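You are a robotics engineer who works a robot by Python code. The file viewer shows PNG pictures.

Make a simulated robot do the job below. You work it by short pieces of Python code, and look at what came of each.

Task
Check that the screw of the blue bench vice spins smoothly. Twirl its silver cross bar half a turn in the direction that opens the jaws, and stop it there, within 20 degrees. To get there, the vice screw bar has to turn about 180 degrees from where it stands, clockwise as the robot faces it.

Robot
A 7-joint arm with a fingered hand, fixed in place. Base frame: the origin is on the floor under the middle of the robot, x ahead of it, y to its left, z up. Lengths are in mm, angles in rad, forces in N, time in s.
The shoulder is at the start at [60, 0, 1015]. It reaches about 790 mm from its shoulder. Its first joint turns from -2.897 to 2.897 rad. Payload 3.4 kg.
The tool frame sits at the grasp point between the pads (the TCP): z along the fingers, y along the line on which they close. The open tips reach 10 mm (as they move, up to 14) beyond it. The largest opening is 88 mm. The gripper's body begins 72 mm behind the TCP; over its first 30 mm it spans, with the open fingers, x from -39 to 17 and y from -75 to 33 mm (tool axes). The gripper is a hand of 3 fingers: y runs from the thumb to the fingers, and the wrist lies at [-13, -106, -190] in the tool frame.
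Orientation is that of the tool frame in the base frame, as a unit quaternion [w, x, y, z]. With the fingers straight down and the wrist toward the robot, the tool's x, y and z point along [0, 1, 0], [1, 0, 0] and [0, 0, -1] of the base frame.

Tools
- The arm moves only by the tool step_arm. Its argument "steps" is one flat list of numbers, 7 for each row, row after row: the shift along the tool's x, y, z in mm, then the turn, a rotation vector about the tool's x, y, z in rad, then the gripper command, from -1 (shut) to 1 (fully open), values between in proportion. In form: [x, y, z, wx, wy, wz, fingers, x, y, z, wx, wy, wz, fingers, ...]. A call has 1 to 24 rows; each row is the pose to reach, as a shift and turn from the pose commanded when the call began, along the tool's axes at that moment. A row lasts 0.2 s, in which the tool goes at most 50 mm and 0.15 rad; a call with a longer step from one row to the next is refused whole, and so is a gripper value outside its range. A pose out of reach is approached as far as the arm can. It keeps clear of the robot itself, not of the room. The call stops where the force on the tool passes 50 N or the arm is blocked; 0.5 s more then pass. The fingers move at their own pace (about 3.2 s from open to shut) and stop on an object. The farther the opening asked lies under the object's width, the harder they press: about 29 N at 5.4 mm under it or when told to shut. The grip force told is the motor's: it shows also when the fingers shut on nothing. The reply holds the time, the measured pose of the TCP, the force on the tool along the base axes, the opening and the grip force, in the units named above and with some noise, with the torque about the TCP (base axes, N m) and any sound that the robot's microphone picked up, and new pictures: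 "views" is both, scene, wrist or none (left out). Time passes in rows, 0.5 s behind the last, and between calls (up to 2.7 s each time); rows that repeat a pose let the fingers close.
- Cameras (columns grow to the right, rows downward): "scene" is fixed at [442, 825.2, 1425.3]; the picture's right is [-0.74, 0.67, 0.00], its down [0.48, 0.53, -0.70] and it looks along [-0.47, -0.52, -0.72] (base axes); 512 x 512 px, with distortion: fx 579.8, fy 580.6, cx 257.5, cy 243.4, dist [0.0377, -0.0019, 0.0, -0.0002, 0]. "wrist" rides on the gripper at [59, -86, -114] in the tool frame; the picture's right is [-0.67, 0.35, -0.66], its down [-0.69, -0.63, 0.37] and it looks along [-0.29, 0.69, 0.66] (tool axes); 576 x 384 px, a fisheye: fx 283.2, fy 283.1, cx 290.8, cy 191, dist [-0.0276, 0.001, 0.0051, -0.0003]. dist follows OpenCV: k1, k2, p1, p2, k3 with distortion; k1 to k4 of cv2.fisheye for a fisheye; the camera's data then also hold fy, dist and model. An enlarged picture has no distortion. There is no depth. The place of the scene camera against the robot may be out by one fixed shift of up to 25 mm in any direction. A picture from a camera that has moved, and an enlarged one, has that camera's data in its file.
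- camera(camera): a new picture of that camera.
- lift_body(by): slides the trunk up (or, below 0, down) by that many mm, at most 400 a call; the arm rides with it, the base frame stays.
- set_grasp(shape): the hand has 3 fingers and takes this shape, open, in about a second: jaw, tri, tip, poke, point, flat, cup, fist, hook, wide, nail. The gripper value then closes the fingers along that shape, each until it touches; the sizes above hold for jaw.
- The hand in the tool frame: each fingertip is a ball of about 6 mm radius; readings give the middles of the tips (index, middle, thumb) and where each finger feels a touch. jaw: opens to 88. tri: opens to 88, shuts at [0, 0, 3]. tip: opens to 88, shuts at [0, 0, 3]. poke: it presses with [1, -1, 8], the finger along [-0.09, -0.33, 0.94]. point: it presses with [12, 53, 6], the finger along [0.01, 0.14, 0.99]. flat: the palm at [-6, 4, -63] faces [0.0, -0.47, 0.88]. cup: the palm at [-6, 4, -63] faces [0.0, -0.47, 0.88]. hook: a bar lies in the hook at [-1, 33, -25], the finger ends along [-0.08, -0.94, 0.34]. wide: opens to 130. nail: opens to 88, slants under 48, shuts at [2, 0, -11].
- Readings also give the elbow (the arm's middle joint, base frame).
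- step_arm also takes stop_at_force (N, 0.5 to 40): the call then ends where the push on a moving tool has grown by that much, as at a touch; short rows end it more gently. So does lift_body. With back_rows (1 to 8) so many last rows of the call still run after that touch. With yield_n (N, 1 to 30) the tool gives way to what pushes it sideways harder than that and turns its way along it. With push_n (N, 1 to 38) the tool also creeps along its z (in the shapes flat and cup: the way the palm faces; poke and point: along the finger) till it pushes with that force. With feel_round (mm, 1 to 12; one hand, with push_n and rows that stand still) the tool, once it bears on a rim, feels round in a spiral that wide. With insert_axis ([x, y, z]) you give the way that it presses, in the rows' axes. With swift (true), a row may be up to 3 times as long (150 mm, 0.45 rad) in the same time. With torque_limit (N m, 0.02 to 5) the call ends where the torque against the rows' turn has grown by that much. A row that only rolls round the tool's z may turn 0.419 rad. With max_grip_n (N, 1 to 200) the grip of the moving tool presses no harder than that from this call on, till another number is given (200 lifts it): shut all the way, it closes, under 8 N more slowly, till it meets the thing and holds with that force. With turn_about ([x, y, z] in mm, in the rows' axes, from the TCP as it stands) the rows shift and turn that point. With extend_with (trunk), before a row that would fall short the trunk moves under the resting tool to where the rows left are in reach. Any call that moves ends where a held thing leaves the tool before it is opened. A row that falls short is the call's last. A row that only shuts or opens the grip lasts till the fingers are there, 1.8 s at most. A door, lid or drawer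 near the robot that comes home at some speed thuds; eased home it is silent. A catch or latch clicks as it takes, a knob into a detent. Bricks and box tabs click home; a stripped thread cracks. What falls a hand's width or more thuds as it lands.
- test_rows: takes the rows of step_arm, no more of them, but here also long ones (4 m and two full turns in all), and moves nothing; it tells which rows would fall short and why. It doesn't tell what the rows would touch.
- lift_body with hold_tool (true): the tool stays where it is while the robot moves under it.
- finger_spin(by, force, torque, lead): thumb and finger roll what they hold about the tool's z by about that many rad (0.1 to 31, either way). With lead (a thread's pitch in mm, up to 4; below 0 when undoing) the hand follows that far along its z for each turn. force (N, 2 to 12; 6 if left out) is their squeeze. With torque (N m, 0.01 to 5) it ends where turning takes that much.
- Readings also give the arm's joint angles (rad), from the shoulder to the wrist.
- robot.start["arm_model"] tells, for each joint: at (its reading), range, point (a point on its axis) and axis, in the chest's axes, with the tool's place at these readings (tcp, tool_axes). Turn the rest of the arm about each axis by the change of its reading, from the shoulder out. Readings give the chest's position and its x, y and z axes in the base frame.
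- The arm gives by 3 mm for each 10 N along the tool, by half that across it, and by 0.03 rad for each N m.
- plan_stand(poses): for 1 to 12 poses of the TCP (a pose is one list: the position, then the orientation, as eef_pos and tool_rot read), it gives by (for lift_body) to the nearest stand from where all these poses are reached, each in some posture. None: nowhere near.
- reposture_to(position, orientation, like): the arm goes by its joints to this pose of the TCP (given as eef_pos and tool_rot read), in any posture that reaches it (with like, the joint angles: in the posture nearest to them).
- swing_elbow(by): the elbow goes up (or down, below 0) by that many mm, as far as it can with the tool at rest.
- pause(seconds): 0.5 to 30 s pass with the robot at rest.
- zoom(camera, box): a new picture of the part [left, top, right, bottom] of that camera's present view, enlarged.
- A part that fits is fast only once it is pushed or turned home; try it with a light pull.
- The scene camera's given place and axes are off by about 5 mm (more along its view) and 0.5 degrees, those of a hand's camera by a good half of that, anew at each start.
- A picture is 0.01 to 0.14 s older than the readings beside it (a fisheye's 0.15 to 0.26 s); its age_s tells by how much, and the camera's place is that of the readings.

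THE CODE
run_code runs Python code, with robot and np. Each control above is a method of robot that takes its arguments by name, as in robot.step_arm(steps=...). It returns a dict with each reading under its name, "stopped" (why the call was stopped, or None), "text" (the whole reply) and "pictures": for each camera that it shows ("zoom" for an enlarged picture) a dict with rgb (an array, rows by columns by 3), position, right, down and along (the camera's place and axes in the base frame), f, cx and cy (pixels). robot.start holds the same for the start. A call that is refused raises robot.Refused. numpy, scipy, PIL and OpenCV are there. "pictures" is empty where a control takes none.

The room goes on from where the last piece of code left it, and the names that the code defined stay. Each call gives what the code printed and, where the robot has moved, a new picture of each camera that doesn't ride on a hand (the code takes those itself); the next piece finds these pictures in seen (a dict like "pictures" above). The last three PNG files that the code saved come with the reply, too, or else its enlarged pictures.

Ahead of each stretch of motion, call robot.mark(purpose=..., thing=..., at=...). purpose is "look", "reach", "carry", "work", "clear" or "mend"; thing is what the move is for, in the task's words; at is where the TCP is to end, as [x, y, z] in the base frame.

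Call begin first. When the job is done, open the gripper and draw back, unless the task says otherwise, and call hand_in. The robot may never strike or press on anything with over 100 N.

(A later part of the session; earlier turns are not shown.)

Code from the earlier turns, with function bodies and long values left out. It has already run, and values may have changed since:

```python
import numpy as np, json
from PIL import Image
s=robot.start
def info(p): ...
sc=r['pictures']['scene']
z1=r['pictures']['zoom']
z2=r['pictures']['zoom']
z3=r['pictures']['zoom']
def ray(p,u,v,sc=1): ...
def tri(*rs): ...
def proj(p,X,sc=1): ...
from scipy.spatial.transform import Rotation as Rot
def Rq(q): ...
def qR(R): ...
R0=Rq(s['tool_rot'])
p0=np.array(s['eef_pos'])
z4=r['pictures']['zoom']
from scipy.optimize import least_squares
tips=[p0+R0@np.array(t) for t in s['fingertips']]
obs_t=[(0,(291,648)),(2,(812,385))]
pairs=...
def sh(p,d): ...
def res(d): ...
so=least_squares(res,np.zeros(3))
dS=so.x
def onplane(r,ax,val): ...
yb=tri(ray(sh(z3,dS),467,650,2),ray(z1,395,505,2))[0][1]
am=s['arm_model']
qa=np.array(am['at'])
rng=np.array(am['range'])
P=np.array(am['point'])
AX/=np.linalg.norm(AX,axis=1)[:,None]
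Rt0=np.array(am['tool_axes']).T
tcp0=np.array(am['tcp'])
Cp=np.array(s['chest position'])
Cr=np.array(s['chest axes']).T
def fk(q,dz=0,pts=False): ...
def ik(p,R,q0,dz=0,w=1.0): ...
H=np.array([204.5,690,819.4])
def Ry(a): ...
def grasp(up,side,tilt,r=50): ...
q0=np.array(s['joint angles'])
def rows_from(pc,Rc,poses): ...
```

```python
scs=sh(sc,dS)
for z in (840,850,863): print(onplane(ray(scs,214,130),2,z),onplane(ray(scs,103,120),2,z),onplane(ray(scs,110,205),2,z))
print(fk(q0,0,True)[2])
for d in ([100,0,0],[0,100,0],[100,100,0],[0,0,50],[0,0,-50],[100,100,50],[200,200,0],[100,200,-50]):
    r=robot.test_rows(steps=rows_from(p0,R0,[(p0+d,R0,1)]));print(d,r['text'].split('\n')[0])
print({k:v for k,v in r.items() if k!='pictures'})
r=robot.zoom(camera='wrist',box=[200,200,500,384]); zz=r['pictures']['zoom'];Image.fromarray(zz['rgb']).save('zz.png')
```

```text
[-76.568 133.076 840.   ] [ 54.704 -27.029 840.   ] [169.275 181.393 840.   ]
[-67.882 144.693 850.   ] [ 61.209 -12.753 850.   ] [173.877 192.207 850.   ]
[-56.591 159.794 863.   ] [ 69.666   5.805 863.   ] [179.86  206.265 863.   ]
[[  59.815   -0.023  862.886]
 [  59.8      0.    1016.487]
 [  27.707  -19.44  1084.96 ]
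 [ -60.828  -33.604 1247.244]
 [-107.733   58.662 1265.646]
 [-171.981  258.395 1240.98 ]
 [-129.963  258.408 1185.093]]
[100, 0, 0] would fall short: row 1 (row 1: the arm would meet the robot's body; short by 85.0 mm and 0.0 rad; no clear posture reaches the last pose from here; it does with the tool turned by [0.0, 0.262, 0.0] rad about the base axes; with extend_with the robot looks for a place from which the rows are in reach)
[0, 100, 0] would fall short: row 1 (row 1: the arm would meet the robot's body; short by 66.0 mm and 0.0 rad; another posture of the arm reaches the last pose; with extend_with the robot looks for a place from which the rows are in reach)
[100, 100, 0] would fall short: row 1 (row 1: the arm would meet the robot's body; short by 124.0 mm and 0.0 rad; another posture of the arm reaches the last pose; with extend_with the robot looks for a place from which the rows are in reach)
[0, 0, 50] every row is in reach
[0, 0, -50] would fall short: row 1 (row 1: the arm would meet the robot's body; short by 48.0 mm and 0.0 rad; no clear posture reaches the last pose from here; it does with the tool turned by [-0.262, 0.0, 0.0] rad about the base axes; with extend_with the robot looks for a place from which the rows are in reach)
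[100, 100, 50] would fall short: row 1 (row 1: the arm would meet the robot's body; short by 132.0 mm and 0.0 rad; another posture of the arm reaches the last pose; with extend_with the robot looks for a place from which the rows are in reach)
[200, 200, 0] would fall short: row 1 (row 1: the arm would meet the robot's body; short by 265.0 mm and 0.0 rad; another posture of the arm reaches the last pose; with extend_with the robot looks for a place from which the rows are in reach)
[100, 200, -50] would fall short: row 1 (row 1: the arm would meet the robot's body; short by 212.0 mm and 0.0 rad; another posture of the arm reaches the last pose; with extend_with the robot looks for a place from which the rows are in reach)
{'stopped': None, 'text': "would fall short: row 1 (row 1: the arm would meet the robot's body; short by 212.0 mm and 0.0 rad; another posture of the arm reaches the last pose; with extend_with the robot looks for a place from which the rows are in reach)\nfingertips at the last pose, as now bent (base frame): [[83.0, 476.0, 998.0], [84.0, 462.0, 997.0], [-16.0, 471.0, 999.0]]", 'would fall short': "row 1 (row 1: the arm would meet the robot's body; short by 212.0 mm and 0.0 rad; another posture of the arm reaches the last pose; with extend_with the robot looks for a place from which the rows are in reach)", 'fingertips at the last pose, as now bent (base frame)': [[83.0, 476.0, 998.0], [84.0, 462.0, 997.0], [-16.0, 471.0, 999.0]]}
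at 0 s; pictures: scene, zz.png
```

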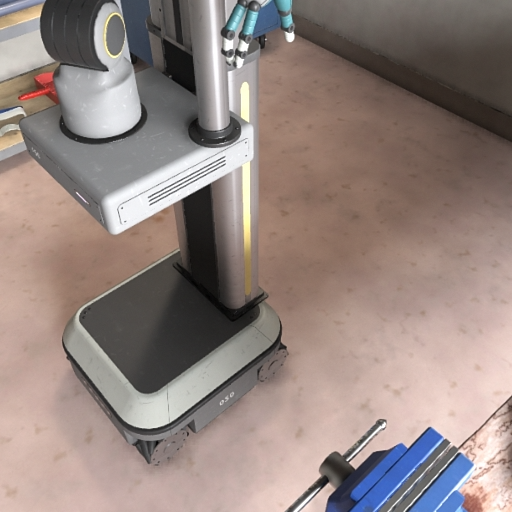

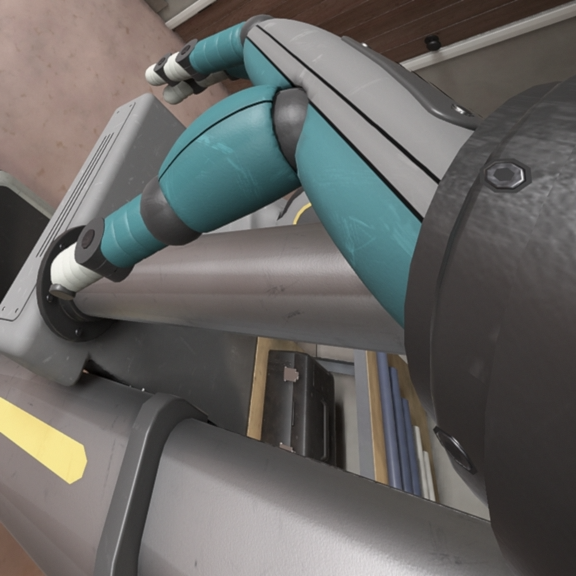

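```python
def margin(q): return np.minimum(q-rng[:,0],rng[:,1]-q)
for up in (1,-1):
  for side in (-1,1):
    for tilt in (0.0,0.3,0.6):
      for dz in (0,-100,-200,-300):
        pg,Rg=grasp(up,side,tilt)
        best=None
        for q3 in (-0.8,0,0.8):
          for seedw in ([0,-1,0.0],[-2.6,1,-2.6],[2.6,1,-2.6],[0,-0.5,-2.8],[-2.6,0.5,0],[-1.5,0.5,-1.5]):
            q,e=ik(pg,Rg,np.array([-1.3+0.4*q3,1.2,q3,1.0]+seedw),dz)
            if e>0.5: continue
            Q=[q];e2=0
            for a in np.linspace(0,np.pi,13)[1:]:
                q,e=ik(H+Ry(a)@(pg-H),Ry(a)@Rg,q,dz);e2=max(e2,e);Q.append(q)
                if e>0.5: break
            if e2>0.5: continue
            Q=np.array(Q);m=min(margin(q).min() for q in Q);L=np.linalg.norm(np.diff(Q,axis=0),axis=1)
            scv=min(m,0.4)*10-L.sum()-0.3*np.linalg.norm(Q[0]-q0)
            if best is None or scv>best[0]: best=(scv,m,L.sum(),L.max(),Q[0],Q[-1])
        if best: print(up,side,tilt,dz,'m %.2f L %.2f mx %.2f'%best[1:4],best[4].round(2),best[5].round(2))
        else: print(up,side,tilt,dz,None)
```

```text
1 -1 0.0 0 None
1 -1 0.0 -100 m 0.40 L 2.72 mx 0.28 [-1.18  1.53  0.39  0.83 -0.54 -1.36  0.01] [-0.68  1.66  1.75  1.02  1.27 -0.76  0.16]
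1 -1 0.0 -200 m 0.47 L 2.48 mx 0.21 [-0.99  1.28  0.66  1.11 -0.66 -1.24 -0.13] [-0.77  1.59  2.04  0.91  1.2  -1.    0.06]
1 -1 0.0 -300 m 0.39 L 2.57 mx 0.22 [-0.89  1.11  0.85  1.19 -0.66 -1.05 -0.18] [-1.    1.33  2.18  0.46  1.24 -1.13 -0.14]
1 -1 0.3 0 m 0.38 L 2.75 mx 0.26 [-1.37  1.55 -0.03  0.88 -0.19 -1.23  0.17] [-0.67  1.68  1.19  1.01 -0.16 -0.11  1.88]
1 -1 0.3 -100 m 0.61 L 2.36 mx 0.25 [-1.06  1.26  0.47  1.21 -0.52 -1.1  -0.09] [-0.6   1.45  1.24  1.18  0.79 -0.17  1.07]
1 -1 0.3 -200 m 0.40 L 2.19 mx 0.19 [-0.77  1.19  0.95  1.34 -0.65 -0.85 -0.34] [-0.59  1.66  1.84  1.18  1.1  -0.59  0.29]
1 -1 0.3 -300 m 0.57 L 2.18 mx 0.20 [-0.69  1.07  1.15  1.33 -0.54 -0.64 -0.44] [-0.68  1.49  1.99  1.02  1.25 -0.75  0.16]
1 -1 0.6 0 m 0.00 L 3.05 mx 0.28 [-2.02  2.01 -1.57  1.15 -2.48  0.76 -1.87] [-1.64  1.82 -1.14  0.81 -2.86  0.85  0.96]
1 -1 0.6 -100 m 0.24 L 3.08 mx 0.27 [-1.33  1.    0.03  1.34 -0.31 -0.83  0.2 ] [-0.64  1.54  1.13  1.12 -0.93 -0.37  2.77]
1 -1 0.6 -200 m 0.39 L 2.11 mx 0.22 [-0.91  0.88  0.67  1.37 -0.38 -0.55 -0.17] [-0.54  1.67  1.65  1.22  0.3  -0.2   1.16]
1 -1 0.6 -300 m 0.73 L 2.01 mx 0.19 [-0.87  0.75  0.77  1.27 -0.33 -0.31 -0.18] [-0.55  1.33  1.52  1.17  0.77 -0.18  1.04]
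1 1 0.0 0 None
1 1 0.0 -100 None
1 1 0.0 -200 m 0.55 L 2.47 mx 0.21 [-1.    1.35  0.41  0.82 -0.66 -1.19  0.21] [-0.8   1.51  1.84  1.14  1.16 -0.98  0.43]
1 1 0.0 -300 m 0.65 L 2.60 mx 0.23 [-0.93  1.13  0.54  0.93 -0.7  -1.04  0.2 ] [-0.93  1.3   1.91  0.86  1.32 -1.1   0.27]
1 1 0.3 0 m 0.15 L 2.39 mx 0.27 [-1.11  1.81  0.22  0.37 -0.66 -1.    0.36] [-0.74  1.7   1.25  1.22  0.04 -0.39  1.65]
1 1 0.3 -100 m 0.44 L 2.10 mx 0.20 [-0.93  1.37  0.47  0.95 -0.77 -1.    0.16] [-0.65  1.62  1.47  1.37  0.51 -0.5   1.14]
1 1 0.3 -200 m 0.53 L 2.14 mx 0.19 [-0.79  1.17  0.69  1.11 -0.83 -0.83  0.1 ] [-0.65  1.53  1.67  1.37  0.83 -0.63  0.83]
1 1 0.3 -300 m 0.63 L 2.34 mx 0.22 [-0.66  1.1   1.01  1.1  -0.93 -0.56  0.06] [-0.73  1.42  1.86  1.23  1.05 -0.78  0.57]
1 1 0.6 0 m 0.29 L 2.65 mx 0.29 [-1.01  1.45  0.31  0.88 -0.76 -0.78  0.27] [-0.85  1.74  1.05  1.06 -0.79 -0.6   2.57]
1 1 0.6 -100 m 0.48 L 2.39 mx 0.23 [-1.21  1.12 -0.09  1.1  -0.56 -0.82  0.51] [-0.81  1.39  0.96  1.32 -0.46 -0.61  2.52]
1 1 0.6 -200 m 0.47 L 2.00 mx 0.20 [-0.78  1.01  0.67  1.15 -0.89 -0.46  0.26] [-0.63  1.59  1.54  1.41  0.02 -0.46  1.55]
1 1 0.6 -300 m 0.98 L 2.06 mx 0.17 [-0.86  0.84  0.56  1.03 -1.17 -0.33  0.74] [-0.68  1.08  1.27  1.36  0.26 -0.37  1.89]
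-1 -1 0.0 0 None
-1 -1 0.0 -100 None
-1 -1 0.0 -200 m 0.54 L 2.64 mx 0.26 [-1.86  0.88 -0.81  1.14 -1.85 -0.59 -0.88] [-1.05  1.33  0.28  0.82 -0.56 -1.22  0.25]
-1 -1 0.0 -300 None
-1 -1 0.3 0 m 0.24 L 2.95 mx 0.27 [-2.07  1.71 -1.26  1.22 -0.11 -0.71 -1.69] [-1.24  1.82 -0.37  0.36 -0.1  -1.04  0.47]
-1 -1 0.3 -100 m 0.56 L 2.62 mx 0.24 [-2.13  1.5  -1.34  1.37 -0.39 -0.77 -1.52] [-1.34  1.35 -0.35  0.95 -0.17 -1.16  0.5 ]
-1 -1 0.3 -200 m 0.48 L 2.26 mx 0.23 [-0.82  0.94  0.93  1.37 -2.38  0.23 -1.44] [-0.58  1.49  1.31  1.11 -1.23 -0.55 -0.16]
-1 -1 0.3 -300 m 0.90 L 2.48 mx 0.28 [-1.57  0.61 -0.26  1.23 -1.81 -0.26 -1.26] [-1.    0.88  0.29  1.1  -0.64 -0.78  0.4 ]
-1 -1 0.6 0 m 0.37 L 3.28 mx 0.28 [-1.92  1.69 -0.96  1.06  0.34 -0.84 -2.35] [-1.23  1.43 -0.15  0.88 -0.45 -0.89  0.48]
-1 -1 0.6 -100 m 0.42 L 3.08 mx 0.26 [-2.11  1.64 -1.28  1.32  0.22 -0.81 -1.94] [-1.36  1.15 -0.37  1.1  -0.43 -0.87  0.65]
-1 -1 0.6 -200 m 0.52 L 3.00 mx 0.26 [-2.17  1.54 -1.49  1.41 -0.03 -0.81 -1.63] [-1.46  0.97 -0.54  1.15 -0.54 -0.78  0.89]
-1 -1 0.6 -300 m 0.45 L 2.93 mx 0.26 [-2.12  1.61 -1.86  1.36 -0.22 -0.85 -1.15] [-1.62  0.96 -0.95  1.03 -0.64 -0.75  1.35]
-1 1 0.0 0 None
-1 1 0.0 -100 None
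-1 1 0.0 -200 m 0.47 L 2.35 mx 0.25 [-1.3   0.88 -0.17  0.91 -2.39 -0.57 -0.8 ] [-0.84  1.45  1.02  1.11 -0.95 -1.1  -0.27]
-1 1 0.0 -300 None
-1 1 0.3 0 m 0.37 L 2.69 mx 0.32 [-1.51  1.4  -0.58  1.01 -0.54 -0.67 -2.19] [-1.18  1.58  0.33  0.88 -0.51 -1.17  0.01]
-1 1 0.3 -100 m 0.62 L 2.34 mx 0.22 [-1.81  1.44 -1.22  1.18 -0.49 -0.84 -1.63] [-1.43  1.2  -0.12  1.21 -0.15 -1.2   0.22]
-1 1 0.3 -200 m 0.55 L 2.13 mx 0.24 [-0.8   0.95  0.72  1.18 -2.03 -0.06 -1.74] [-0.63  1.51  1.37  1.34 -0.84 -0.65 -0.66]
-1 1 0.3 -300 m 0.72 L 2.20 mx 0.19 [-1.16  0.73  0.09  1.02 -2.14 -0.36 -1.15] [-0.77  0.95  0.95  1.33 -0.5  -0.7  -0.28]
-1 1 0.6 0 m 0.43 L 2.73 mx 0.24 [-1.48  1.62 -0.62  0.81 -0.1  -0.87 -2.46] [-1.15  1.32  0.32  1.15 -0.44 -0.88 -0.02]
-1 1 0.6 -100 m 0.62 L 2.63 mx 0.24 [-1.55  1.29 -0.62  1.12 -0.26 -0.88 -2.38] [-1.06  1.05  0.43  1.34 -0.42 -0.76 -0.06]
-1 1 0.6 -200 m 0.41 L 2.39 mx 0.21 [-1.23  0.94 -0.04  1.22 -0.63 -0.65 -2.59] [-0.69  1.11  1.1   1.37 -0.3  -0.46 -0.65]
-1 1 0.6 -300 m 0.43 L 2.07 mx 0.18 [-0.95  0.81  0.43  1.17 -0.93 -0.36 -2.58] [-0.65  1.05  1.33  1.27  0.21 -0.29 -1.22]
at 0 s; pictures: none, as the robot has not moved
```

```python
import time
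def T(poses,pc=None,Rc=None):
    pc=p0 if pc is None else pc; Rc=R0 if Rc is None else Rc
    r=robot.test_rows(steps=rows_from(pc,Rc,poses));return r['text'].split('\n')[0].replace('; with extend_with the robot looks for a place from which the rows are in reach','')
t0=time.time()
for h in (50,100,150,200,250,300,350,400):
    print(h,T([(p0+[0,0,h],R0,1),(p0+[100,0,h],R0,1),(p0+[250,50,h],R0,1)]))
print(time.time()-t0)
```

```text
50 would fall short: row 2, 3 (row 2: the arm would meet the robot's body; short by 85.0 mm and 0.0 rad; another posture of the arm reaches the last pose)
100 would fall short: row 2, 3 (row 2: the arm would meet the robot's body; short by 95.0 mm and 0.0 rad; another posture of the arm reaches the last pose)
150 would fall short: row 1, 2, 3 (row 1: the arm would meet the robot's body; short by 19.0 mm and 0.0 rad; another posture of the arm reaches the last pose)
200 would fall short: row 1, 2, 3 (row 1: the arm would meet the robot's body; short by 69.0 mm and 0.0 rad; another posture of the arm reaches the last pose)
250 would fall short: row 1, 2, 3 (row 1: the arm would meet the robot's body; short by 119.0 mm and 0.0 rad; another posture of the arm reaches the last pose)
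300 would fall short: row 1, 2, 3 (row 1: the arm would meet the robot's body; short by 169.0 mm and 0.0 rad; the last pose is in reach with the trunk moved by 100.0 mm)
350 would fall short: row 1, 2, 3 (row 1: the arm would meet the robot's body; short by 219.0 mm and 0.0 rad; the last pose is in reach with the trunk moved by 100.0 mm)
400 would fall short: row 1, 2, 3 (row 1: the arm would meet the robot's body; short by 269.0 mm and 0.0 rad; no clear posture reaches the last pose from here)
0.8665618896484375
at 0 s; pictures: scene
```

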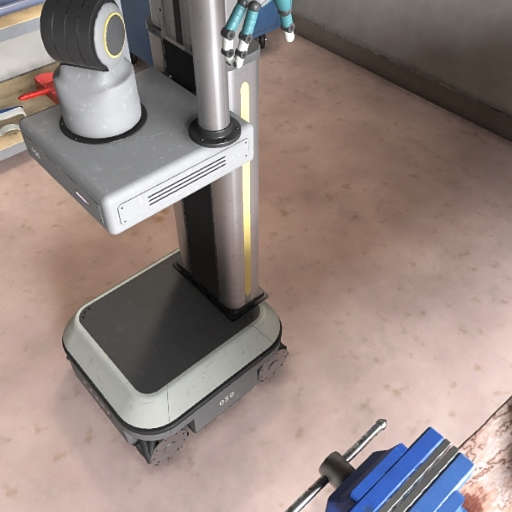

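```python
r=robot.zoom(camera='scene',box=[100,0,300,200]); z5=r['pictures']['zoom'];Image.fromarray(z5['rgb']).resize((1024,1024),Image.LANCZOS).save('z5.png')
r=robot.zoom(camera='wrist',box=[300,250,576,384]); z6=r['pictures']['zoom'];Image.fromarray(z6['rgb']).resize((1152,1152),Image.LANCZOS).save('z6.png');print(info(z6))
import itertools,re
def short(txt):
    m=re.search(r'row (\d+): (.*?); short by ([\d.]+) mm and ([\d.]+) rad',txt)
    return None if m is None else (int(m[1]),m[2],float(m[3]),float(m[4]))
for d in itertools.product((-1,0,1),repeat=3):
    if not any(d): continue
    v=np.array(d)/np.linalg.norm(d)*300
    o=short(T([(p0+v,R0,1)]));print(d,'free' if o is None else (300-o[2],o[1]))
for ax in range(3):
    for sg in(-1,1):
        v=np.zeros(3);v[ax]=sg*1.5
        o=short(T([(p0,Rot.from_rotvec(v).as_matrix()@R0,1)]));print(v,o)
```

```text
{'position': array([-153.2,  330.8, 1164.8]), 'right': array([ 0.348, -0.669,  0.657]), 'down': array([-0.629, -0.686, -0.366]), 'along': array([ 0.695, -0.285, -0.659]), 'f': 272.8, 'cx': -9.2, 'cy': -9.2, 'age_s': 0.254}
(-1, -1, -1) (2.0, "the arm would meet the robot's body")
(-1, -1, 0) (77.0, "the arm would meet the robot's body")
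(-1, -1, 1) (126.0, 'joint 6 at its end (1 is at the shoulder)')
(-1, 0, -1) (2.0, "the arm would meet the robot's body")
(-1, 0, 0) (23.0, "the arm would meet the robot's body")
(-1, 0, 1) (64.0, "the arm would meet the robot's body")
(-1, 1, -1) (13.0, "the arm would meet the robot's body")
(-1, 1, 0) (13.0, "the arm would meet the robot's body")
(-1, 1, 1) (37.0, "the arm would meet the robot's body")
(0, -1, -1) (3.0, "the arm would meet the robot's body")
(0, -1, 0) (32.0, "the arm would meet the robot's body")
(0, -1, 1) (86.0, "the arm would meet the robot's body")
(0, 0, -1) (2.0, "the arm would meet the robot's body")
(0, 0, 1) (131.0, "the arm would meet the robot's body")
(0, 1, -1) (13.0, "the arm would meet the robot's body")
(0, 1, 0) (33.0, "the arm would meet the robot's body")
(0, 1, 1) (50.0, "the arm would meet the robot's body")
(1, -1, -1) (5.0, "the arm would meet the robot's body")
(1, -1, 0) (25.0, "the arm would meet the robot's body")
(1, -1, 1) (51.0, "the arm would meet the robot's body")
(1, 0, -1) (5.0, "the arm would meet the robot's body")
(1, 0, 0) (15.0, "the arm would meet the robot's body")
(1, 0, 1) (25.0, "the arm would meet the robot's body")
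(1, 1, -1) (17.0, "the arm would meet the robot's body")
(1, 1, 0) (17.0, "the arm would meet the robot's body")
(1, 1, 1) (25.0, "the arm would meet the robot's body")
[-1.5  0.   0. ] (1, "the arm would meet the robot's body", 0.0, 1.309)
[1.5 0.  0. ] (1, "the arm would meet the robot's body", 0.0, 1.396)
[ 0.  -1.5  0. ] (1, "the arm would meet the robot's body", 0.0, 1.501)
[0.  1.5 0. ] (1, "the arm would meet the robot's body", 0.0, 1.431)
[ 0.   0.  -1.5] (1, "the arm would meet the robot's body", 0.0, 1.204)
[0.  0.  1.5] (1, "the arm would meet the robot's body", 0.0, 1.012)
at 0 s; pictures: scene, z5.png, z6.png
```

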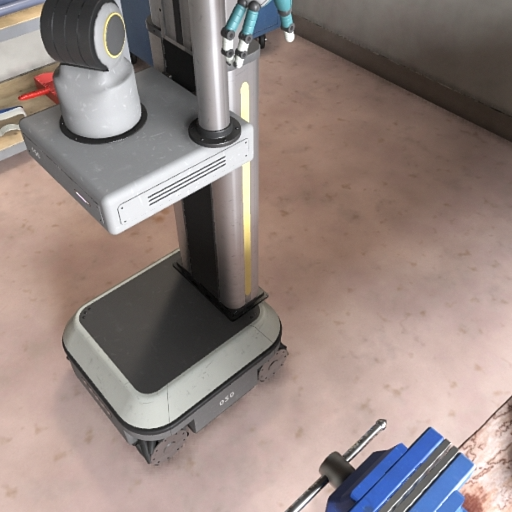

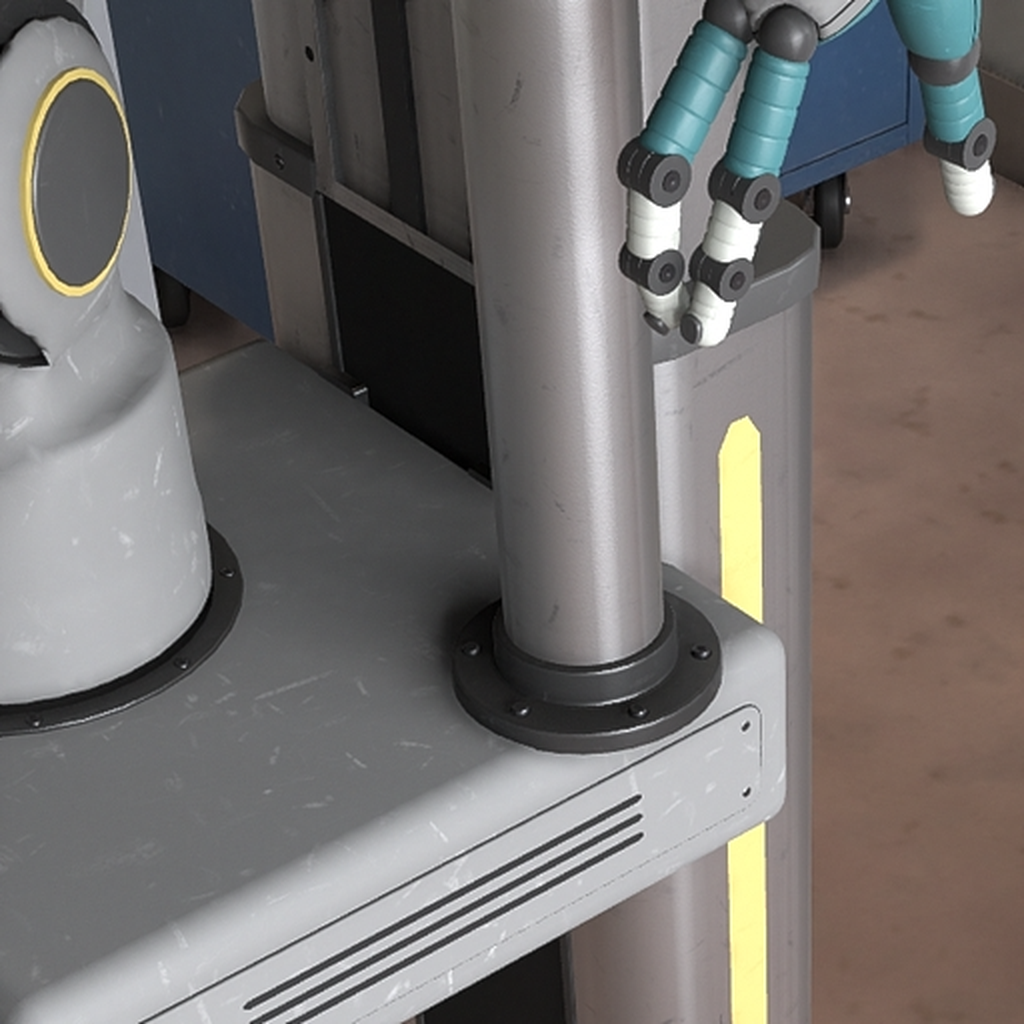

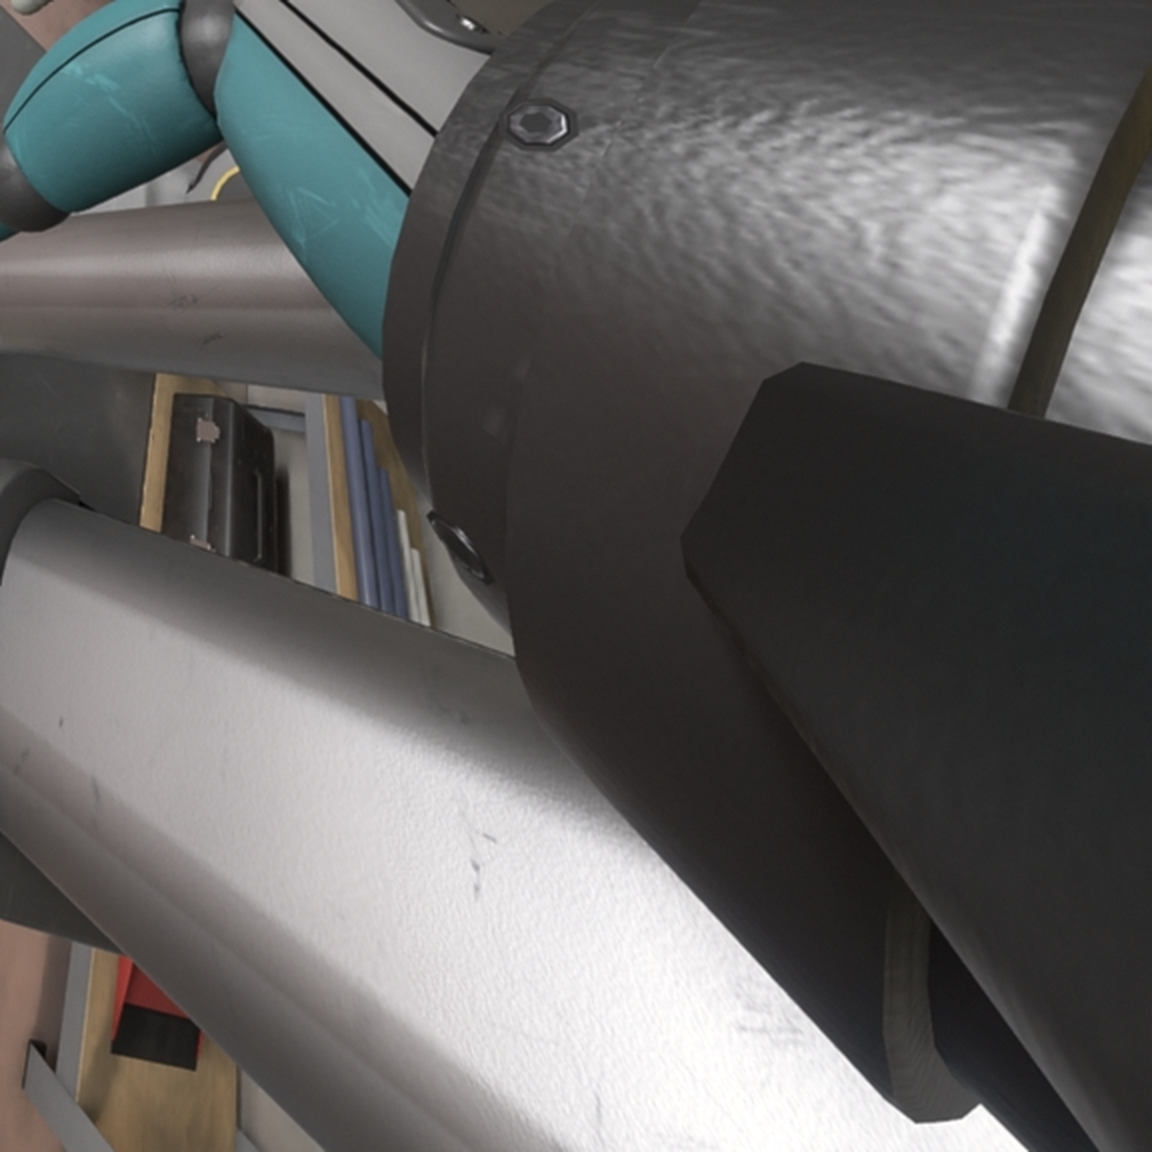

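```python
def tail(txt):
    if 'every row' in txt: return 'OK'
    if 'another posture' in txt: return 'post'
    if 'trunk moved' in txt: return 'tr'+re.search(r'moved by ([-\d]+)',txt)[1]
    if 'tool turned' in txt: return 'lean'
    return 'no'
def handpose(pt,dirh,roll=0):
    # hand axis (tool [0,.6,.8]) along dirh, with the palm point at pt
    a=np.array(dirh,float);a/=np.linalg.norm(a)
    x=np.cross([0,0,1.],a) if abs(a[2])<0.99 else np.array([0,1.,0]);x/=np.linalg.norm(x);b=np.cross(a,x)
    Rh=np.c_[x,b,a]@Rot.from_rotvec([0,0,roll]).as_matrix()
    R=Rh@Rot.from_rotvec([np.arctan2(.6,.8),0,0]).as_matrix()
    return np.array(pt)-R@[-6,-10,-70],R
for name,xy in (('mast',(-60,152)),('col',(-200,0)),('free',(-60,-200)),('free2',(180,152))):
    out=[]
    for z in range(1100,1800,50):
        d=np.array([xy[0]-60,xy[1],0.]);d/=np.linalg.norm(d)
        rr=[]
        for el in (-0.5,0.2,0.9):
            p,R=handpose([xy[0],xy[1],z],d*np.cos(el)+[0,0,np.sin(el)])
            rr.append(tail(T([(p,R,1)])))
        out.append((z,rr))
    print(name);[print('  ',o) for o in out]
```

```text
mast
   (1100, ['no', 'no', 'no'])
   (1150, ['no', 'no', 'no'])
   (1200, ['no', 'no', 'tr-450'])
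   (1250, ['no', 'no', 'tr-400'])
   (1300, ['no', 'no', 'tr-350'])
   (1350, ['no', 'no', 'tr-300'])
   (1400, ['no', 'no', 'tr-250'])
   (1450, ['no', 'no', 'tr-200'])
   (1500, ['no', 'no', 'tr-150'])
   (1550, ['no', 'no', 'tr-100'])
   (1600, ['no', 'no', 'tr-50'])
   (1650, ['no', 'lean', 'post'])
   (1700, ['no', 'no', 'post'])
   (1750, ['no', 'no', 'tr100'])
col
   (1100, ['no', 'tr-400', 'no'])
   (1150, ['tr-350', 'tr-300', 'no'])
   (1200, ['tr-250', 'tr-200', 'tr-400'])
   (1250, ['tr-150', 'tr-100', 'tr-300'])
   (1300, ['tr-50', 'post', 'tr-200'])
   (1350, ['post', 'post', 'tr-100'])
   (1400, ['post', 'post', 'post'])
   (1450, ['post', 'post', 'post'])
   (1500, ['post', 'post', 'post'])
   (1550, ['tr100', 'post', 'post'])
   (1600, ['tr100', 'post', 'post'])
   (1650, ['no', 'tr100', 'post'])
   (1700, ['no', 'tr100', 'tr100'])
   (1750, ['no', 'no', 'tr100'])
free
   (1100, ['tr-100', 'tr-200', 'tr-250'])
   (1150, ['tr-50', 'tr-150', 'tr-200'])
   (1200, ['post', 'tr-100', 'tr-150'])
   (1250, ['post', 'tr-50', 'tr-100'])
   (1300, ['post', 'post', 'tr-50'])
   (1350, ['post', 'post', 'post'])
   (1400, ['post', 'post', 'post'])
   (1450, ['post', 'post', 'post'])
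   (1500, ['post', 'post', 'post'])
   (1550, ['tr100', 'post', 'post'])
   (1600, ['tr100', 'post', 'post'])
   (1650, ['no', 'tr100', 'post'])
   (1700, ['no', 'tr100', 'tr50'])
   (1750, ['no', 'no', 'tr100'])
free2
   (1100, ['tr-100', 'tr-200', 'tr-250'])
   (1150, ['tr-50', 'tr-150', 'tr-200'])
   (1200, ['post', 'tr-100', 'tr-150'])
   (1250, ['post', 'tr-50', 'tr-100'])
   (1300, ['post', 'post', 'tr-50'])
   (1350, ['post', 'post', 'post'])
   (1400, ['post', 'post', 'post'])
   (1450, ['post', 'post', 'post'])
   (1500, ['post', 'post', 'post'])
   (1550, ['tr100', 'post', 'post'])
   (1600, ['tr100', 'post', 'post'])
   (1650, ['no', 'tr100', 'post'])
   (1700, ['no', 'tr100', 'post'])
   (1750, ['no', 'no', 'tr100'])
at 0 s; pictures: scene
```

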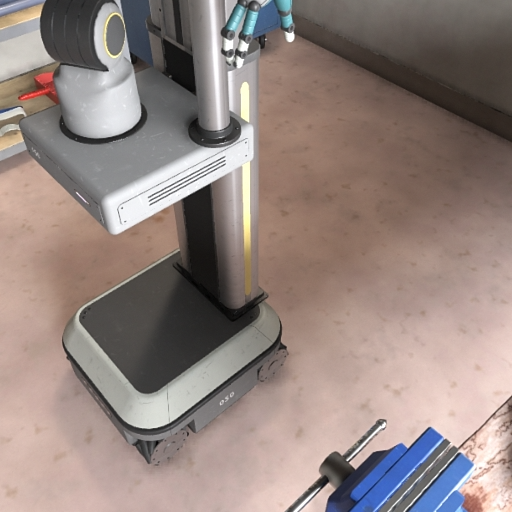

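```python
def rotm(ax,a):
    K=np.array([[0,-ax[2],ax[1]],[ax[2],0,-ax[0]],[-ax[1],ax[0],0]])
    return np.eye(3)+np.sin(a)[:,None,None]*K+(1-np.cos(a))[:,None,None]*(K@K)
def fkb(Q):
    n=len(Q);R=np.tile(Cr,(n,1,1));t=np.tile(Cp,(n,1));pp=[];aa=[]
    for i in range(7):
        pp.append(R@P[i]+t);aa.append(R@AX[i])
        Ri=rotm(AX[i],Q[:,i]-qa[i])
        t=t+np.einsum('nij,nj->ni',R,P[i]-Ri@P[i]);R=R@Ri
    return R@tcp0+t,R@Rt0,np.stack(pp,1),np.stack(aa,1)
HS=np.array([[-2,45,0,16],[0,-45,0,10],[0,50,-28,22],[-6,10,-72,32],[5,-45,-40,16],[-10,-35,-100,35],[-13,-60,-130,42],[-13,-106,-190,48],[59,-86,-114,28]],float)
def spheres(Q):
    p,R,pp,aa=fkb(Q)
    C=[p[:,None]+np.einsum('nij,kj->nki',R,HS[:,:3])];r=list(HS[:,3])
    for t in np.linspace(0,1,7)[:-1]:
        C.append((pp[:,4]+(pp[:,5]-pp[:,4])*t)[:,None]);r.append(40)
    for t in (0,0.5):
        C.append((pp[:,3]+(pp[:,4]-pp[:,3])*t)[:,None]);r.append(48)
    for t in (0.4,0.7):
        C.append((pp[:,1]+(pp[:,3]-pp[:,1])*t)[:,None]);r.append(52)
    return np.concatenate(C,1),np.array(r),p,R
def boxd(C,lo,hi):
    c=(np.array(lo)+hi)/2;h=(np.array(hi)-lo)/2;d=np.abs(C-c)-h
    return np.linalg.norm(np.maximum(d,0),axis=-1)+np.minimum(d.max(-1),0)
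def clear(Q):
    C,r,p,R=spheres(Q)
    d1=np.linalg.norm(C[...,:2]-[-60,155],axis=-1)-25-r
    d2=boxd(C,[-260,-105,0],[-145,105,1208])-r
    d3=boxd(C,[-105,90,1440],[-15,220,1560])-r
    return np.stack([d1,d2,d3],-1),p,R
print(clear(q0[None])[0].min(1))
def track(q,poses,pc,Rc,step=10):
    out=[q.copy()]
    for p,R,*_ in poses:
        rv=Rot.from_matrix(Rc.T@R).as_rotvec();n=int(max(np.linalg.norm(p-pc)/step,np.linalg.norm(rv)/0.04))+1
        for t in np.linspace(0,1,n+1)[1:]:
            pt=pc+(p-pc)*t;Rt=Rc@Rot.from_rotvec(rv*t).as_matrix()
            for it in range(2):
                a,b,pp,aa=fkb(q[None]);J=np.r_[np.cross(aa[0],a[0]-pp[0]).T/1000,aa[0].T*0.3]
                e=np.r_[(pt-a[0])/1000,0.3*Rot.from_matrix(Rt@b[0].T).as_rotvec()]
                q=q+J.T@np.linalg.solve(J@J.T+1e-5*np.eye(6),e)
            out.append(q.copy())
        pc,Rc=p,R
    return np.array(out)
for d,L in [((-1,-1,0),77),((-1,-1,1),126),((-1,0,0),23),((-1,0,1),64),((0,-1,0),32),((0,-1,1),86),((0,0,1),131),((0,1,0),33),((0,1,1),50),((1,0,0),15),((1,-1,1),51)]:
    v=np.array(d)/np.linalg.norm(d)*L;Q=track(q0,[(p0+v,R0)],p0,R0);print(d,Q[-1].round(2),clear(Q[-1:])[0].min(1).round())
```

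```text
[[ 10.281  15.711 137.169]]
(-1, -1, 0) [-0.7  -0.58  1.42  1.76 -0.    1.78  2.01] [[ 17.   1. 154.]]
(-1, -1, 1) [-0.68 -0.57  1.4   1.51 -0.03  2.02  1.95] [[  7.  21. 123.]]
(-1, 0, 0) [-0.46 -0.53  1.53  1.71 -0.08  1.7   1.91] [[ 26.  11. 141.]]
(-1, 0, 1) [-0.37 -0.54  1.58  1.5  -0.07  1.86  1.87] [[ 39.  15. 129.]]
(0, -1, 0) [-0.75 -0.54  1.26  1.88 -0.09  1.68  1.9 ] [[ 18.  10. 143.]]
(0, -1, 1) [-0.88 -0.59  1.09  1.76 -0.11  1.86  1.81] [[ -7.  42. 106.]]
(0, 0, 1) [-0.34 -0.44  1.47  1.3  -0.22  2.02  1.69] [[ 2. 54. 56.]]
(0, 1, 0) [-0.29 -0.51  1.6   1.67 -0.11  1.65  1.85] [[  8.  17. 138.]]
(0, 1, 1) [-0.26 -0.5   1.59  1.56 -0.13  1.74  1.8 ] [[  5.  26. 125.]]
(1, 0, 0) [-0.58 -0.49  1.36  1.82 -0.14  1.63  1.87] [[  1.  20. 136.]]
(1, -1, 1) [-0.8  -0.55  1.11  1.86 -0.14  1.71  1.79] [[ -3.  34. 127.]]
at 0 s; pictures: none, as the robot has not moved
```

```python
TILT=0.3
pg,Rg=grasp(1,-1,TILT,47)
ppre=pg-Rg[:,2]*80+[0,0,200]
qg,e=ik(ppre,Rg,np.array([-1.0,0.9,0.6,1.4,-0.5,-1.0,-0.1]));print(qg,e)
N=22
def interp(W,N):
    W=np.array(W);L=np.r_[0,np.cumsum(np.linalg.norm(np.diff(W,axis=0),axis=1))]
    return np.stack([np.interp(np.linspace(0,L[-1],N+1),L,W[:,j]) for j in range(7)],1)
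mg=np.minimum(30,8+np.arange(1,2*N+1)*4)[:,None,None]
def cost(x):
    Q=np.r_[q0[None],x.reshape(N,7)]
    Qd=np.zeros((2*N+1,7));Qd[::2]=Q;Qd[1::2]=(Q[1:]+Q[:-1])/2
    c,p,R=clear(Qd);p=p[::2];R=R[::2]
    pen=np.linalg.norm(np.maximum(mg-c[1:],0),axis=1)
    return np.r_[(np.diff(Q,axis=0)*[1,1,1,1,.6,.6,.5]).ravel(),np.diff(Q,2,axis=0).ravel()*1.5,np.diff(p,axis=0).ravel()/200,np.diff(R,axis=0).ravel()*0.9,pen.ravel()*0.05,
       (p[-1]-ppre)*0.1,(R[-1]-Rg).ravel()*20,np.maximum(0.25-np.minimum(Q-rng[:,0],rng[:,1]-Q),0).ravel()*5]
seeds=[[q0,[-0.9,-0.7,1.0,1.4,0,0.6,1.5],[-1.3,-0.8,0.4,1.2,0,0.5,1.0],[-1.2,-0.4,0.2,1.3,0,0.5,0.5],qg],
       [q0,[-0.5,-0.5,1.4,1.2,0,0.6,1.7],[-0.6,-0.4,1.2,0.4,0,0.5,1.5],[-0.4,0.2,1.0,0.6,0,0.5,1.0],qg]]
sols=[]
for W in seeds:
    t0=time.time()
    so=least_squares(cost,interp(W,N)[1:].ravel(),max_nfev=50)
    Q=np.r_[q0[None],so.x.reshape(N,7)];c,p,R=clear(Q);sols.append(Q)
    print(so.cost,time.time()-t0,'len',np.linalg.norm(np.diff(p,axis=0),axis=1).sum())
    for i in range(0,N+1,2): print(Q[i].round(2),p[i].round(),(R[i]@[0,.6,.8]).round(2),c[i].min(0).round())
    print(T([(p[i],R[i],0) for i in range(1,N+1)]))
```

```text
[-0.828  0.727  0.582  1.77  -0.426 -1.115 -0.081] 0.0030803122015765692
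2.0165872502614928 3.4745688438415527 len 1464.616133846115
[-0.55 -0.5   1.42  1.78 -0.11  1.66  1.89] [ -66.  271. 1051.] [ 0.6  0.  -0.8] [ 10.  16. 137.]
[-0.84 -0.62  1.2   1.6  -0.14  1.72  1.75] [-125.  245. 1143.] [ 0.57  0.32 -0.76] [ 34.  28. 113.]
[-1.06 -0.76  1.01  1.41 -0.15  1.74  1.6 ] [-172.  185. 1236.] [ 0.45  0.62 -0.64] [ 32.  30. 101.]
[-1.16 -0.98  0.78  1.28 -0.14  1.76  1.39] [-168.   99. 1318.] [ 0.39  0.83 -0.41] [34. 52. 55.]
[-1.24 -1.08  0.45  1.19 -0.17  1.76  1.13] [ -88.   28. 1387.] [ 0.38  0.89 -0.25] [66. 94. 38.]
[-1.3  -0.95  0.14  1.18 -0.14  1.57  0.87] [  24.   66. 1443.] [ 0.34  0.91 -0.22] [ 87. 116.  40.]
[-1.37 -0.73 -0.09  1.26 -0.08  1.21  0.66] [ 124.  179. 1465.] [ 0.32  0.93 -0.17] [ 78. 134.  29.]
[-1.34 -0.47 -0.05  1.39 -0.06  0.74  0.54] [ 150.  342. 1438.] [ 0.31  0.95 -0.1 ] [ 84. 140.  45.]
[-1.25 -0.21  0.07  1.53 -0.09  0.23  0.45] [ 163.  479. 1368.] [0.27 0.96 0.02] [ 87. 147.  96.]
[-1.14  0.06  0.2   1.65 -0.15 -0.28  0.34] [ 170.  569. 1269.] [0.19 0.97 0.14] [ 84. 159. 138.]
[-1.06  0.35  0.3   1.73 -0.24 -0.75  0.2 ] [ 168.  611. 1158.] [0.08 0.97 0.24] [ 96. 173. 180.]
[-1.02  0.67  0.34  1.77 -0.36 -1.16  0.04] [ 158.  614. 1043.] [0.   0.94 0.34] [102. 188. 241.]
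would fall short: row 17 (row 17: the arm can't take that pose from this posture; short by 7.0 mm and 0.017 rad; another posture of the arm reaches the last pose)
5.431947683198295 4.410220623016357 len 1867.7565431739035
[-0.55 -0.5   1.42  1.78 -0.11  1.66  1.89] [ -66.  271. 1051.] [ 0.6  0.  -0.8] [ 10.  16. 137.]
[-0.61 -0.54  1.33  1.51 -0.12  1.46  1.81] [-136.  334. 1153.] [ 0.45  0.48 -0.76] [ 40.  32. 103.]
[-0.62 -0.57  1.24  1.24 -0.1   1.27  1.72] [-197.  351. 1285.] [ 0.24  0.82 -0.53] [63. 37. 65.]
[-0.6  -0.58  1.13  0.92 -0.03  1.16  1.6 ] [-235.  312. 1429.] [ 0.05  0.98 -0.19] [83. 37. 44.]
[-0.54 -0.54  1.01  0.54  0.11  1.09  1.42] [-242.  222. 1562.] [-0.11  0.98  0.18] [74. 50. 48.]
[-0.57 -0.31  0.95  0.21  0.26  0.91  1.09] [-175.  140. 1676.] [-0.28  0.8   0.52] [ 23. 105.  36.]
[-0.66  0.35  0.93  0.36  0.16  0.69  0.83] [ 175.  432. 1592.] [-0.01  0.95  0.32] [113. 181. 151.]
[-0.66  0.36  0.95  0.72 -0.01  0.37  0.71] [ 170.  531. 1505.] [0.07 0.97 0.25] [113. 180. 150.]
[-0.67  0.37  0.9   1.09 -0.14 -0.03  0.59] [ 166.  597. 1398.] [0.1  0.96 0.26] [113. 182. 171.]
[-0.71  0.45  0.83  1.38 -0.24 -0.43  0.4 ] [ 165.  631. 1281.] [0.08 0.95 0.3 ] [114. 187. 206.]
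[-0.75  0.58  0.73  1.6  -0.34 -0.78  0.16] [ 163.  636. 1161.] [0.04 0.94 0.33] [115. 195. 236.]
[-0.79  0.74  0.63  1.77 -0.44 -1.1  -0.1 ] [ 158.  614. 1043.] [-0.    0.94  0.34] [116. 202. 272.]
every row is in reach
at 0 s; pictures: scene
```

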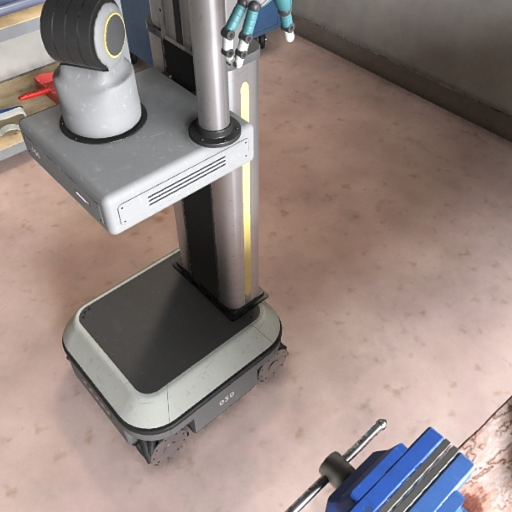

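```python
def cost2(x,wp):
    Q=np.r_[q0[None],x.reshape(N,7)]
    Qd=np.zeros((2*N+1,7));Qd[::2]=Q;Qd[1::2]=(Q[1:]+Q[:-1])/2
    c,p,R=clear(Qd);p=p[::2];R=R[::2]
    pen=np.linalg.norm(np.maximum(mg-c[1:],0),axis=1)
    return np.r_[(np.diff(Q,axis=0)*[1,1,1,1,.6,.6,.5]).ravel(),np.diff(Q,2,axis=0).ravel()*1.5,np.diff(p,axis=0).ravel()/wp,np.diff(p,2,axis=0).ravel()/wp,np.diff(R,axis=0).ravel()*180/wp,pen.ravel()*0.1,
       (p[-1]-ppre)*0.2,(R[-1]-Rg).ravel()*40,np.maximum(0.25-np.minimum(Q-rng[:,0],rng[:,1]-Q),0).ravel()*10]
from scipy.spatial.transform import Slerp
from scipy.interpolate import CubicSpline
def resample(Q,n):
    Qd=CubicSpline(np.arange(len(Q)),Q)(np.linspace(0,len(Q)-1,600));p,R,_,_=fkb(Qd)
    dr=Rot.from_matrix(np.einsum('nji,njk->nik',R[:-1],R[1:])).magnitude()
    u=np.r_[0,np.cumsum(np.maximum(np.linalg.norm(np.diff(p,axis=0),axis=1)/50,dr/0.15))]
    idx=[int(np.argmin(abs(u-x))) for x in np.linspace(0,u[-1],n+1)[1:]]
    return [(p[i],R[i],0) for i in idx],u[-1]
def turnposes(H,pg,Rg,n,g=0,ang=np.pi): return [(H+Ry(a)@(pg-H),Ry(a)@Rg,g) for a in np.linspace(0,ang,n+1)[1:]]
cands={200:sols[0]}
Q=sols[0]
for wp in (120,70,40):
    so=least_squares(cost2,Q[1:].ravel(),max_nfev=80,args=(wp,))
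    Q=np.r_[q0[None],so.x.reshape(N,7)];c,p,R=clear(Q);cands[wp]=Q
    print(wp,so.cost,'len',np.linalg.norm(np.diff(p,axis=0),axis=1).sum())
    for i in range(0,N+1,2): print(Q[i].round(2),p[i].round(),(R[i]@[0,.6,.8]).round(2),c[i].min(0).round())
U=np.array([0,0,200.])
for wp,Q in cands.items():
    ps,u=resample(Q,24);print(wp,u,T(ps))
    Qt=track(q0,ps,p0,R0);print('  minnorm',Qt[-1].round(2),clear(Qt[8:])[0].min((0,1)))
    ps,u=resample(Q,17);print('  full',T(ps+[(pg+U,Rg,0)]+turnposes(H+U,pg+U,Rg,6)))
```

```text
120 3.4436773666982092 len 1137.579151782462
[-0.55 -0.5   1.42  1.78 -0.11  1.66  1.89] [ -66.  271. 1051.] [ 0.6  0.  -0.8] [ 10.  16. 137.]
[-0.86 -0.62  1.2   1.61 -0.12  1.75  1.78] [-130.  235. 1137.] [ 0.57  0.29 -0.77] [ 29.  28. 116.]
[-1.08 -0.76  1.01  1.45 -0.1   1.76  1.63] [-175.  179. 1220.] [ 0.43  0.58 -0.69] [ 31.  31. 105.]
[-1.23 -0.99  0.79  1.43 -0.05  1.76  1.42] [-173.  103. 1268.] [ 0.34  0.77 -0.55] [32. 39. 90.]
[-1.36 -1.19  0.51  1.57 -0.05  1.76  1.15] [-101.   53. 1283.] [ 0.3   0.81 -0.5 ] [33. 54. 88.]
[-1.42 -1.2   0.25  1.75 -0.06  1.58  0.84] [ -16.   90. 1289.] [ 0.23  0.83 -0.51] [ 40. 111.  65.]
[-1.43 -1.08  0.02  1.91 -0.04  1.25  0.57] [  59.  176. 1280.] [ 0.16  0.85 -0.5 ] [ 38. 136.  38.]
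[-1.42 -0.86 -0.06  2.03 -0.02  0.85  0.4 ] [ 104.  279. 1253.] [ 0.16  0.89 -0.43] [ 38. 137.  84.]
[-1.37 -0.58  0.    2.1  -0.04  0.37  0.35] [ 121.  386. 1213.] [ 0.21  0.93 -0.31] [ 83. 136. 130.]
[-1.28 -0.24  0.09  2.11 -0.1  -0.16  0.32] [ 134.  482. 1163.] [ 0.19  0.97 -0.14] [ 79. 145. 141.]
[-1.2   0.17  0.15  2.02 -0.19 -0.7   0.24] [ 147.  558. 1106.] [0.1  0.99 0.08] [ 84. 162. 151.]
[-1.16  0.64  0.17  1.77 -0.32 -1.18  0.12] [ 157.  613. 1043.] [0.   0.94 0.34] [ 94. 180. 227.]
70 8.485696230185233 len 1108.4184997165553
[-0.55 -0.5   1.42  1.78 -0.11  1.66  1.89] [ -66.  271. 1051.] [ 0.6  0.  -0.8] [ 10.  16. 137.]
[-0.87 -0.61  1.22  1.62 -0.15  1.74  1.83] [-128.  235. 1135.] [ 0.59  0.29 -0.75] [ 28.  29. 120.]
[-1.07 -0.74  1.07  1.46 -0.17  1.76  1.71] [-173.  184. 1215.] [ 0.48  0.58 -0.65] [ 31.  30. 117.]
[-1.24 -0.95  0.88  1.43 -0.16  1.76  1.55] [-174.  112. 1266.] [ 0.4   0.76 -0.51] [31. 36. 94.]
[-1.48 -1.15  0.65  1.62 -0.22  1.75  1.37] [-106.   59. 1273.] [ 0.38  0.81 -0.44] [32. 40. 99.]
[-1.67 -1.22  0.4   1.88 -0.33  1.54  1.17] [ -23.   94. 1272.] [ 0.31  0.85 -0.42] [36. 93. 84.]
[-1.73 -1.22  0.11  2.11 -0.39  1.16  0.93] [  48.  176. 1258.] [ 0.21  0.9  -0.38] [ 38. 145.  76.]
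[-1.73 -1.09 -0.15  2.27 -0.4   0.69  0.68] [  99.  265. 1233.] [ 0.13  0.95 -0.28] [ 36. 169. 121.]
[-1.67 -0.76 -0.26  2.32 -0.38  0.18  0.54] [ 121.  364. 1198.] [ 0.12  0.98 -0.18] [ 81. 163. 175.]
[-1.61 -0.34 -0.28  2.29 -0.34 -0.38  0.44] [ 135.  454. 1152.] [ 0.1   0.99 -0.03] [107. 157. 170.]
[-1.55  0.15 -0.27  2.12 -0.27 -0.88  0.37] [ 147.  537. 1100.] [0.06 0.99 0.15] [ 76. 157. 144.]
[-1.5   0.65 -0.24  1.77 -0.2  -1.23  0.3 ] [ 157.  613. 1043.] [0.   0.94 0.34] [ 60. 161. 207.]
40 24.078308065502533 len 1096.6707523602258
[-0.55 -0.5   1.42  1.78 -0.11  1.66  1.89] [ -66.  271. 1051.] [ 0.6  0.  -0.8] [ 10.  16. 137.]
[-0.85 -0.59  1.25  1.65 -0.18  1.74  1.84] [-119.  241. 1124.] [ 0.61  0.26 -0.75] [ 29.  29. 124.]
[-1.04 -0.69  1.13  1.5  -0.23  1.76  1.73] [-161.  200. 1196.] [ 0.55  0.52 -0.65] [ 32.  31. 122.]
[-1.15 -0.87  0.97  1.4  -0.2   1.77  1.55] [-178.  141. 1256.] [ 0.46  0.71 -0.53] [ 30.  28. 103.]
[-1.4  -1.08  0.76  1.56 -0.23  1.76  1.39] [-133.   72. 1268.] [ 0.42  0.8  -0.43] [30. 33. 95.]
[-1.72 -1.2   0.54  1.84 -0.39  1.63  1.27] [ -50.   71. 1266.] [ 0.36  0.85 -0.38] [29. 66. 97.]
[-1.9  -1.23  0.25  2.09 -0.53  1.32  1.09] [  20.  145. 1259.] [ 0.24  0.9  -0.36] [ 35. 121.  91.]
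[-1.91 -1.2  -0.1   2.26 -0.58  0.87  0.82] [  80.  233. 1239.] [ 0.11  0.95 -0.29] [ 30. 152. 113.]
[-1.81 -0.9  -0.3   2.33 -0.56  0.33  0.62] [ 112.  336. 1207.] [ 0.08  0.98 -0.2 ] [ 62. 174. 163.]
[-1.7  -0.44 -0.37  2.32 -0.45 -0.29  0.48] [ 130.  435. 1160.] [ 0.07  1.   -0.05] [117. 162. 181.]
[-1.62  0.11 -0.34  2.16 -0.32 -0.87  0.39] [ 144.  526. 1104.] [0.04 0.99 0.14] [ 78. 156. 142.]
[-1.55  0.66 -0.3   1.77 -0.19 -1.23  0.33] [ 157.  613. 1044.] [0.   0.94 0.34] [ 55. 158. 205.]
200 29.39217378700118 would fall short: row 20, 21, 22, 23, 24 (row 20: the arm can't take that pose from this posture; short by 61.0 mm and 0.105 rad; another posture of the arm reaches the last pose)
  minnorm [-2.08  0.96 -1.01  1.77 -3.05  1.26  3.91] [-30.815  34.222  26.203]
  full would fall short: row 14 (row 14: the arm can't take that pose from this posture; short by 50.0 mm and 0.087 rad; another posture of the arm reaches the last pose)
120 23.215709445061574 would fall short: row 22, 23, 24 (row 22: joint 1, 5 at its end (1 is at the shoulder); short by 48.0 mm and 0.14 rad; another posture of the arm reaches the last pose)
  minnorm [-3.7  -0.92 -2.18  1.77 -3.68  1.    2.82] [27.88  26.419 38.275]
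  full would fall short: row 15, 16, 17, 18, 19, 20, 21, 22, 23, 24 (row 15: joint 1, 5 at its end (1 is at the shoulder); short by 9.0 mm and 0.017 rad; another posture of the arm reaches the last pose)
70 22.319432709932205 would fall short: row 21, 22, 23, 24 (row 21: joint 1, 5 at its end (1 is at the shoulder); short by 12.0 mm and 0.017 rad; another posture of the arm reaches the last pose)
  minnorm [-3.5  -1.32 -1.8   1.77 -3.81  0.79  2.43] [26.835 27.838 74.318]
  full would fall short: row 15, 16, 17, 18, 19, 20, 21, 22, 23, 24 (row 15: joint 1, 5 at its end (1 is at the shoulder); short by 21.0 mm and 0.052 rad; another posture of the arm reaches the last pose)
40 22.115929236961712 would fall short: row 21, 22, 23, 24 (row 21: joint 1, 5 at its end (1 is at the shoulder); short by 17.0 mm and 0.035 rad; another posture of the arm reaches the last pose)
  minnorm [-3.47 -1.5  -1.67  1.77 -3.83  0.69  2.24] [26.143 26.54  89.072]
  full would fall short: row 15, 16, 17, 18, 19, 20, 21, 22, 23, 24 (row 15: joint 1, 5 at its end (1 is at the shoulder); short by 27.0 mm and 0.052 rad; another posture of the arm reaches the last pose)
at 0 s; pictures: scene
```

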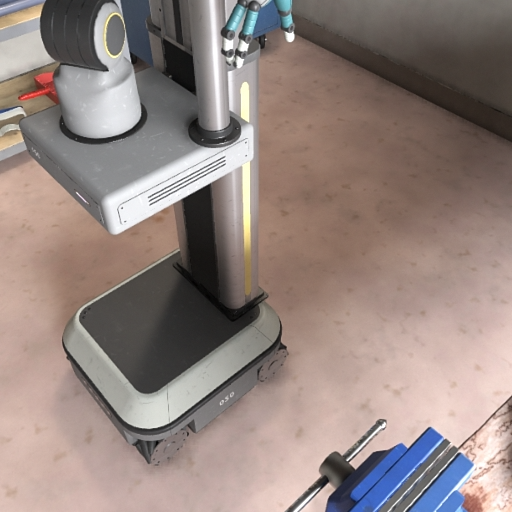

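```python
ps,u=resample(cands[120],25)
for k in (11,12,13,14):
    Qt=track(q0,ps[:k],p0,R0);qe=Qt[-1]
    print(k,ps[k-1][0].round(),T(ps[:k]),qe.round(2),clear(Qt[8:])[0].min((0,1)))
    QL=qe+np.linspace(0,1,30)[:,None]*(qg-qe);c,p,R=clear(QL)
    dl=(p[-1]-p[0])/np.linalg.norm(p[-1]-p[0])
    print('   joint line',c.min((0,1)),'dev',np.linalg.norm(np.cross(p-p[0],dl),axis=1).max(),p.max(0),p.min(0))
```

```text
11 [ -17.   90. 1289.] every row is in reach [-1.93 -1.05  0.36  1.75 -0.46  1.69  1.24] [27.955 27.626 65.341]
   joint line [-56.138  94.598  -6.714] dev 199.6880070818557 [ 157.501  621.319 1296.373] [ -96.471   90.077 1043.041]
12 [  17.  124. 1287.] every row is in reach [-2.01 -1.06  0.22  1.83 -0.52  1.58  1.15] [27.955 27.626 52.625]
   joint line [-61.577 125.775  -3.172] dev 191.67180465706872 [ 157.501  620.056 1294.872] [ -73.835  123.537 1043.041]
13 [  46.  159. 1283.] every row is in reach [-2.07 -1.06  0.09  1.89 -0.57  1.46  1.08] [27.955 27.626 38.901]
   joint line [-53.386 135.072  -1.55 ] dev 182.90520164969303 [ 157.501  619.093 1291.988] [ -52.306  159.062 1043.041]
14 [  73.  198. 1275.] every row is in reach [-2.11 -1.05 -0.04  1.94 -0.64  1.33  1.01] [27.955 27.626 38.308]
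   joint line [-43.869 145.738   9.576] dev 173.06565019662378 [ 157.501  618.166 1286.639] [ -31.984  197.588 1043.041]
at 0 s; pictures: scene
```

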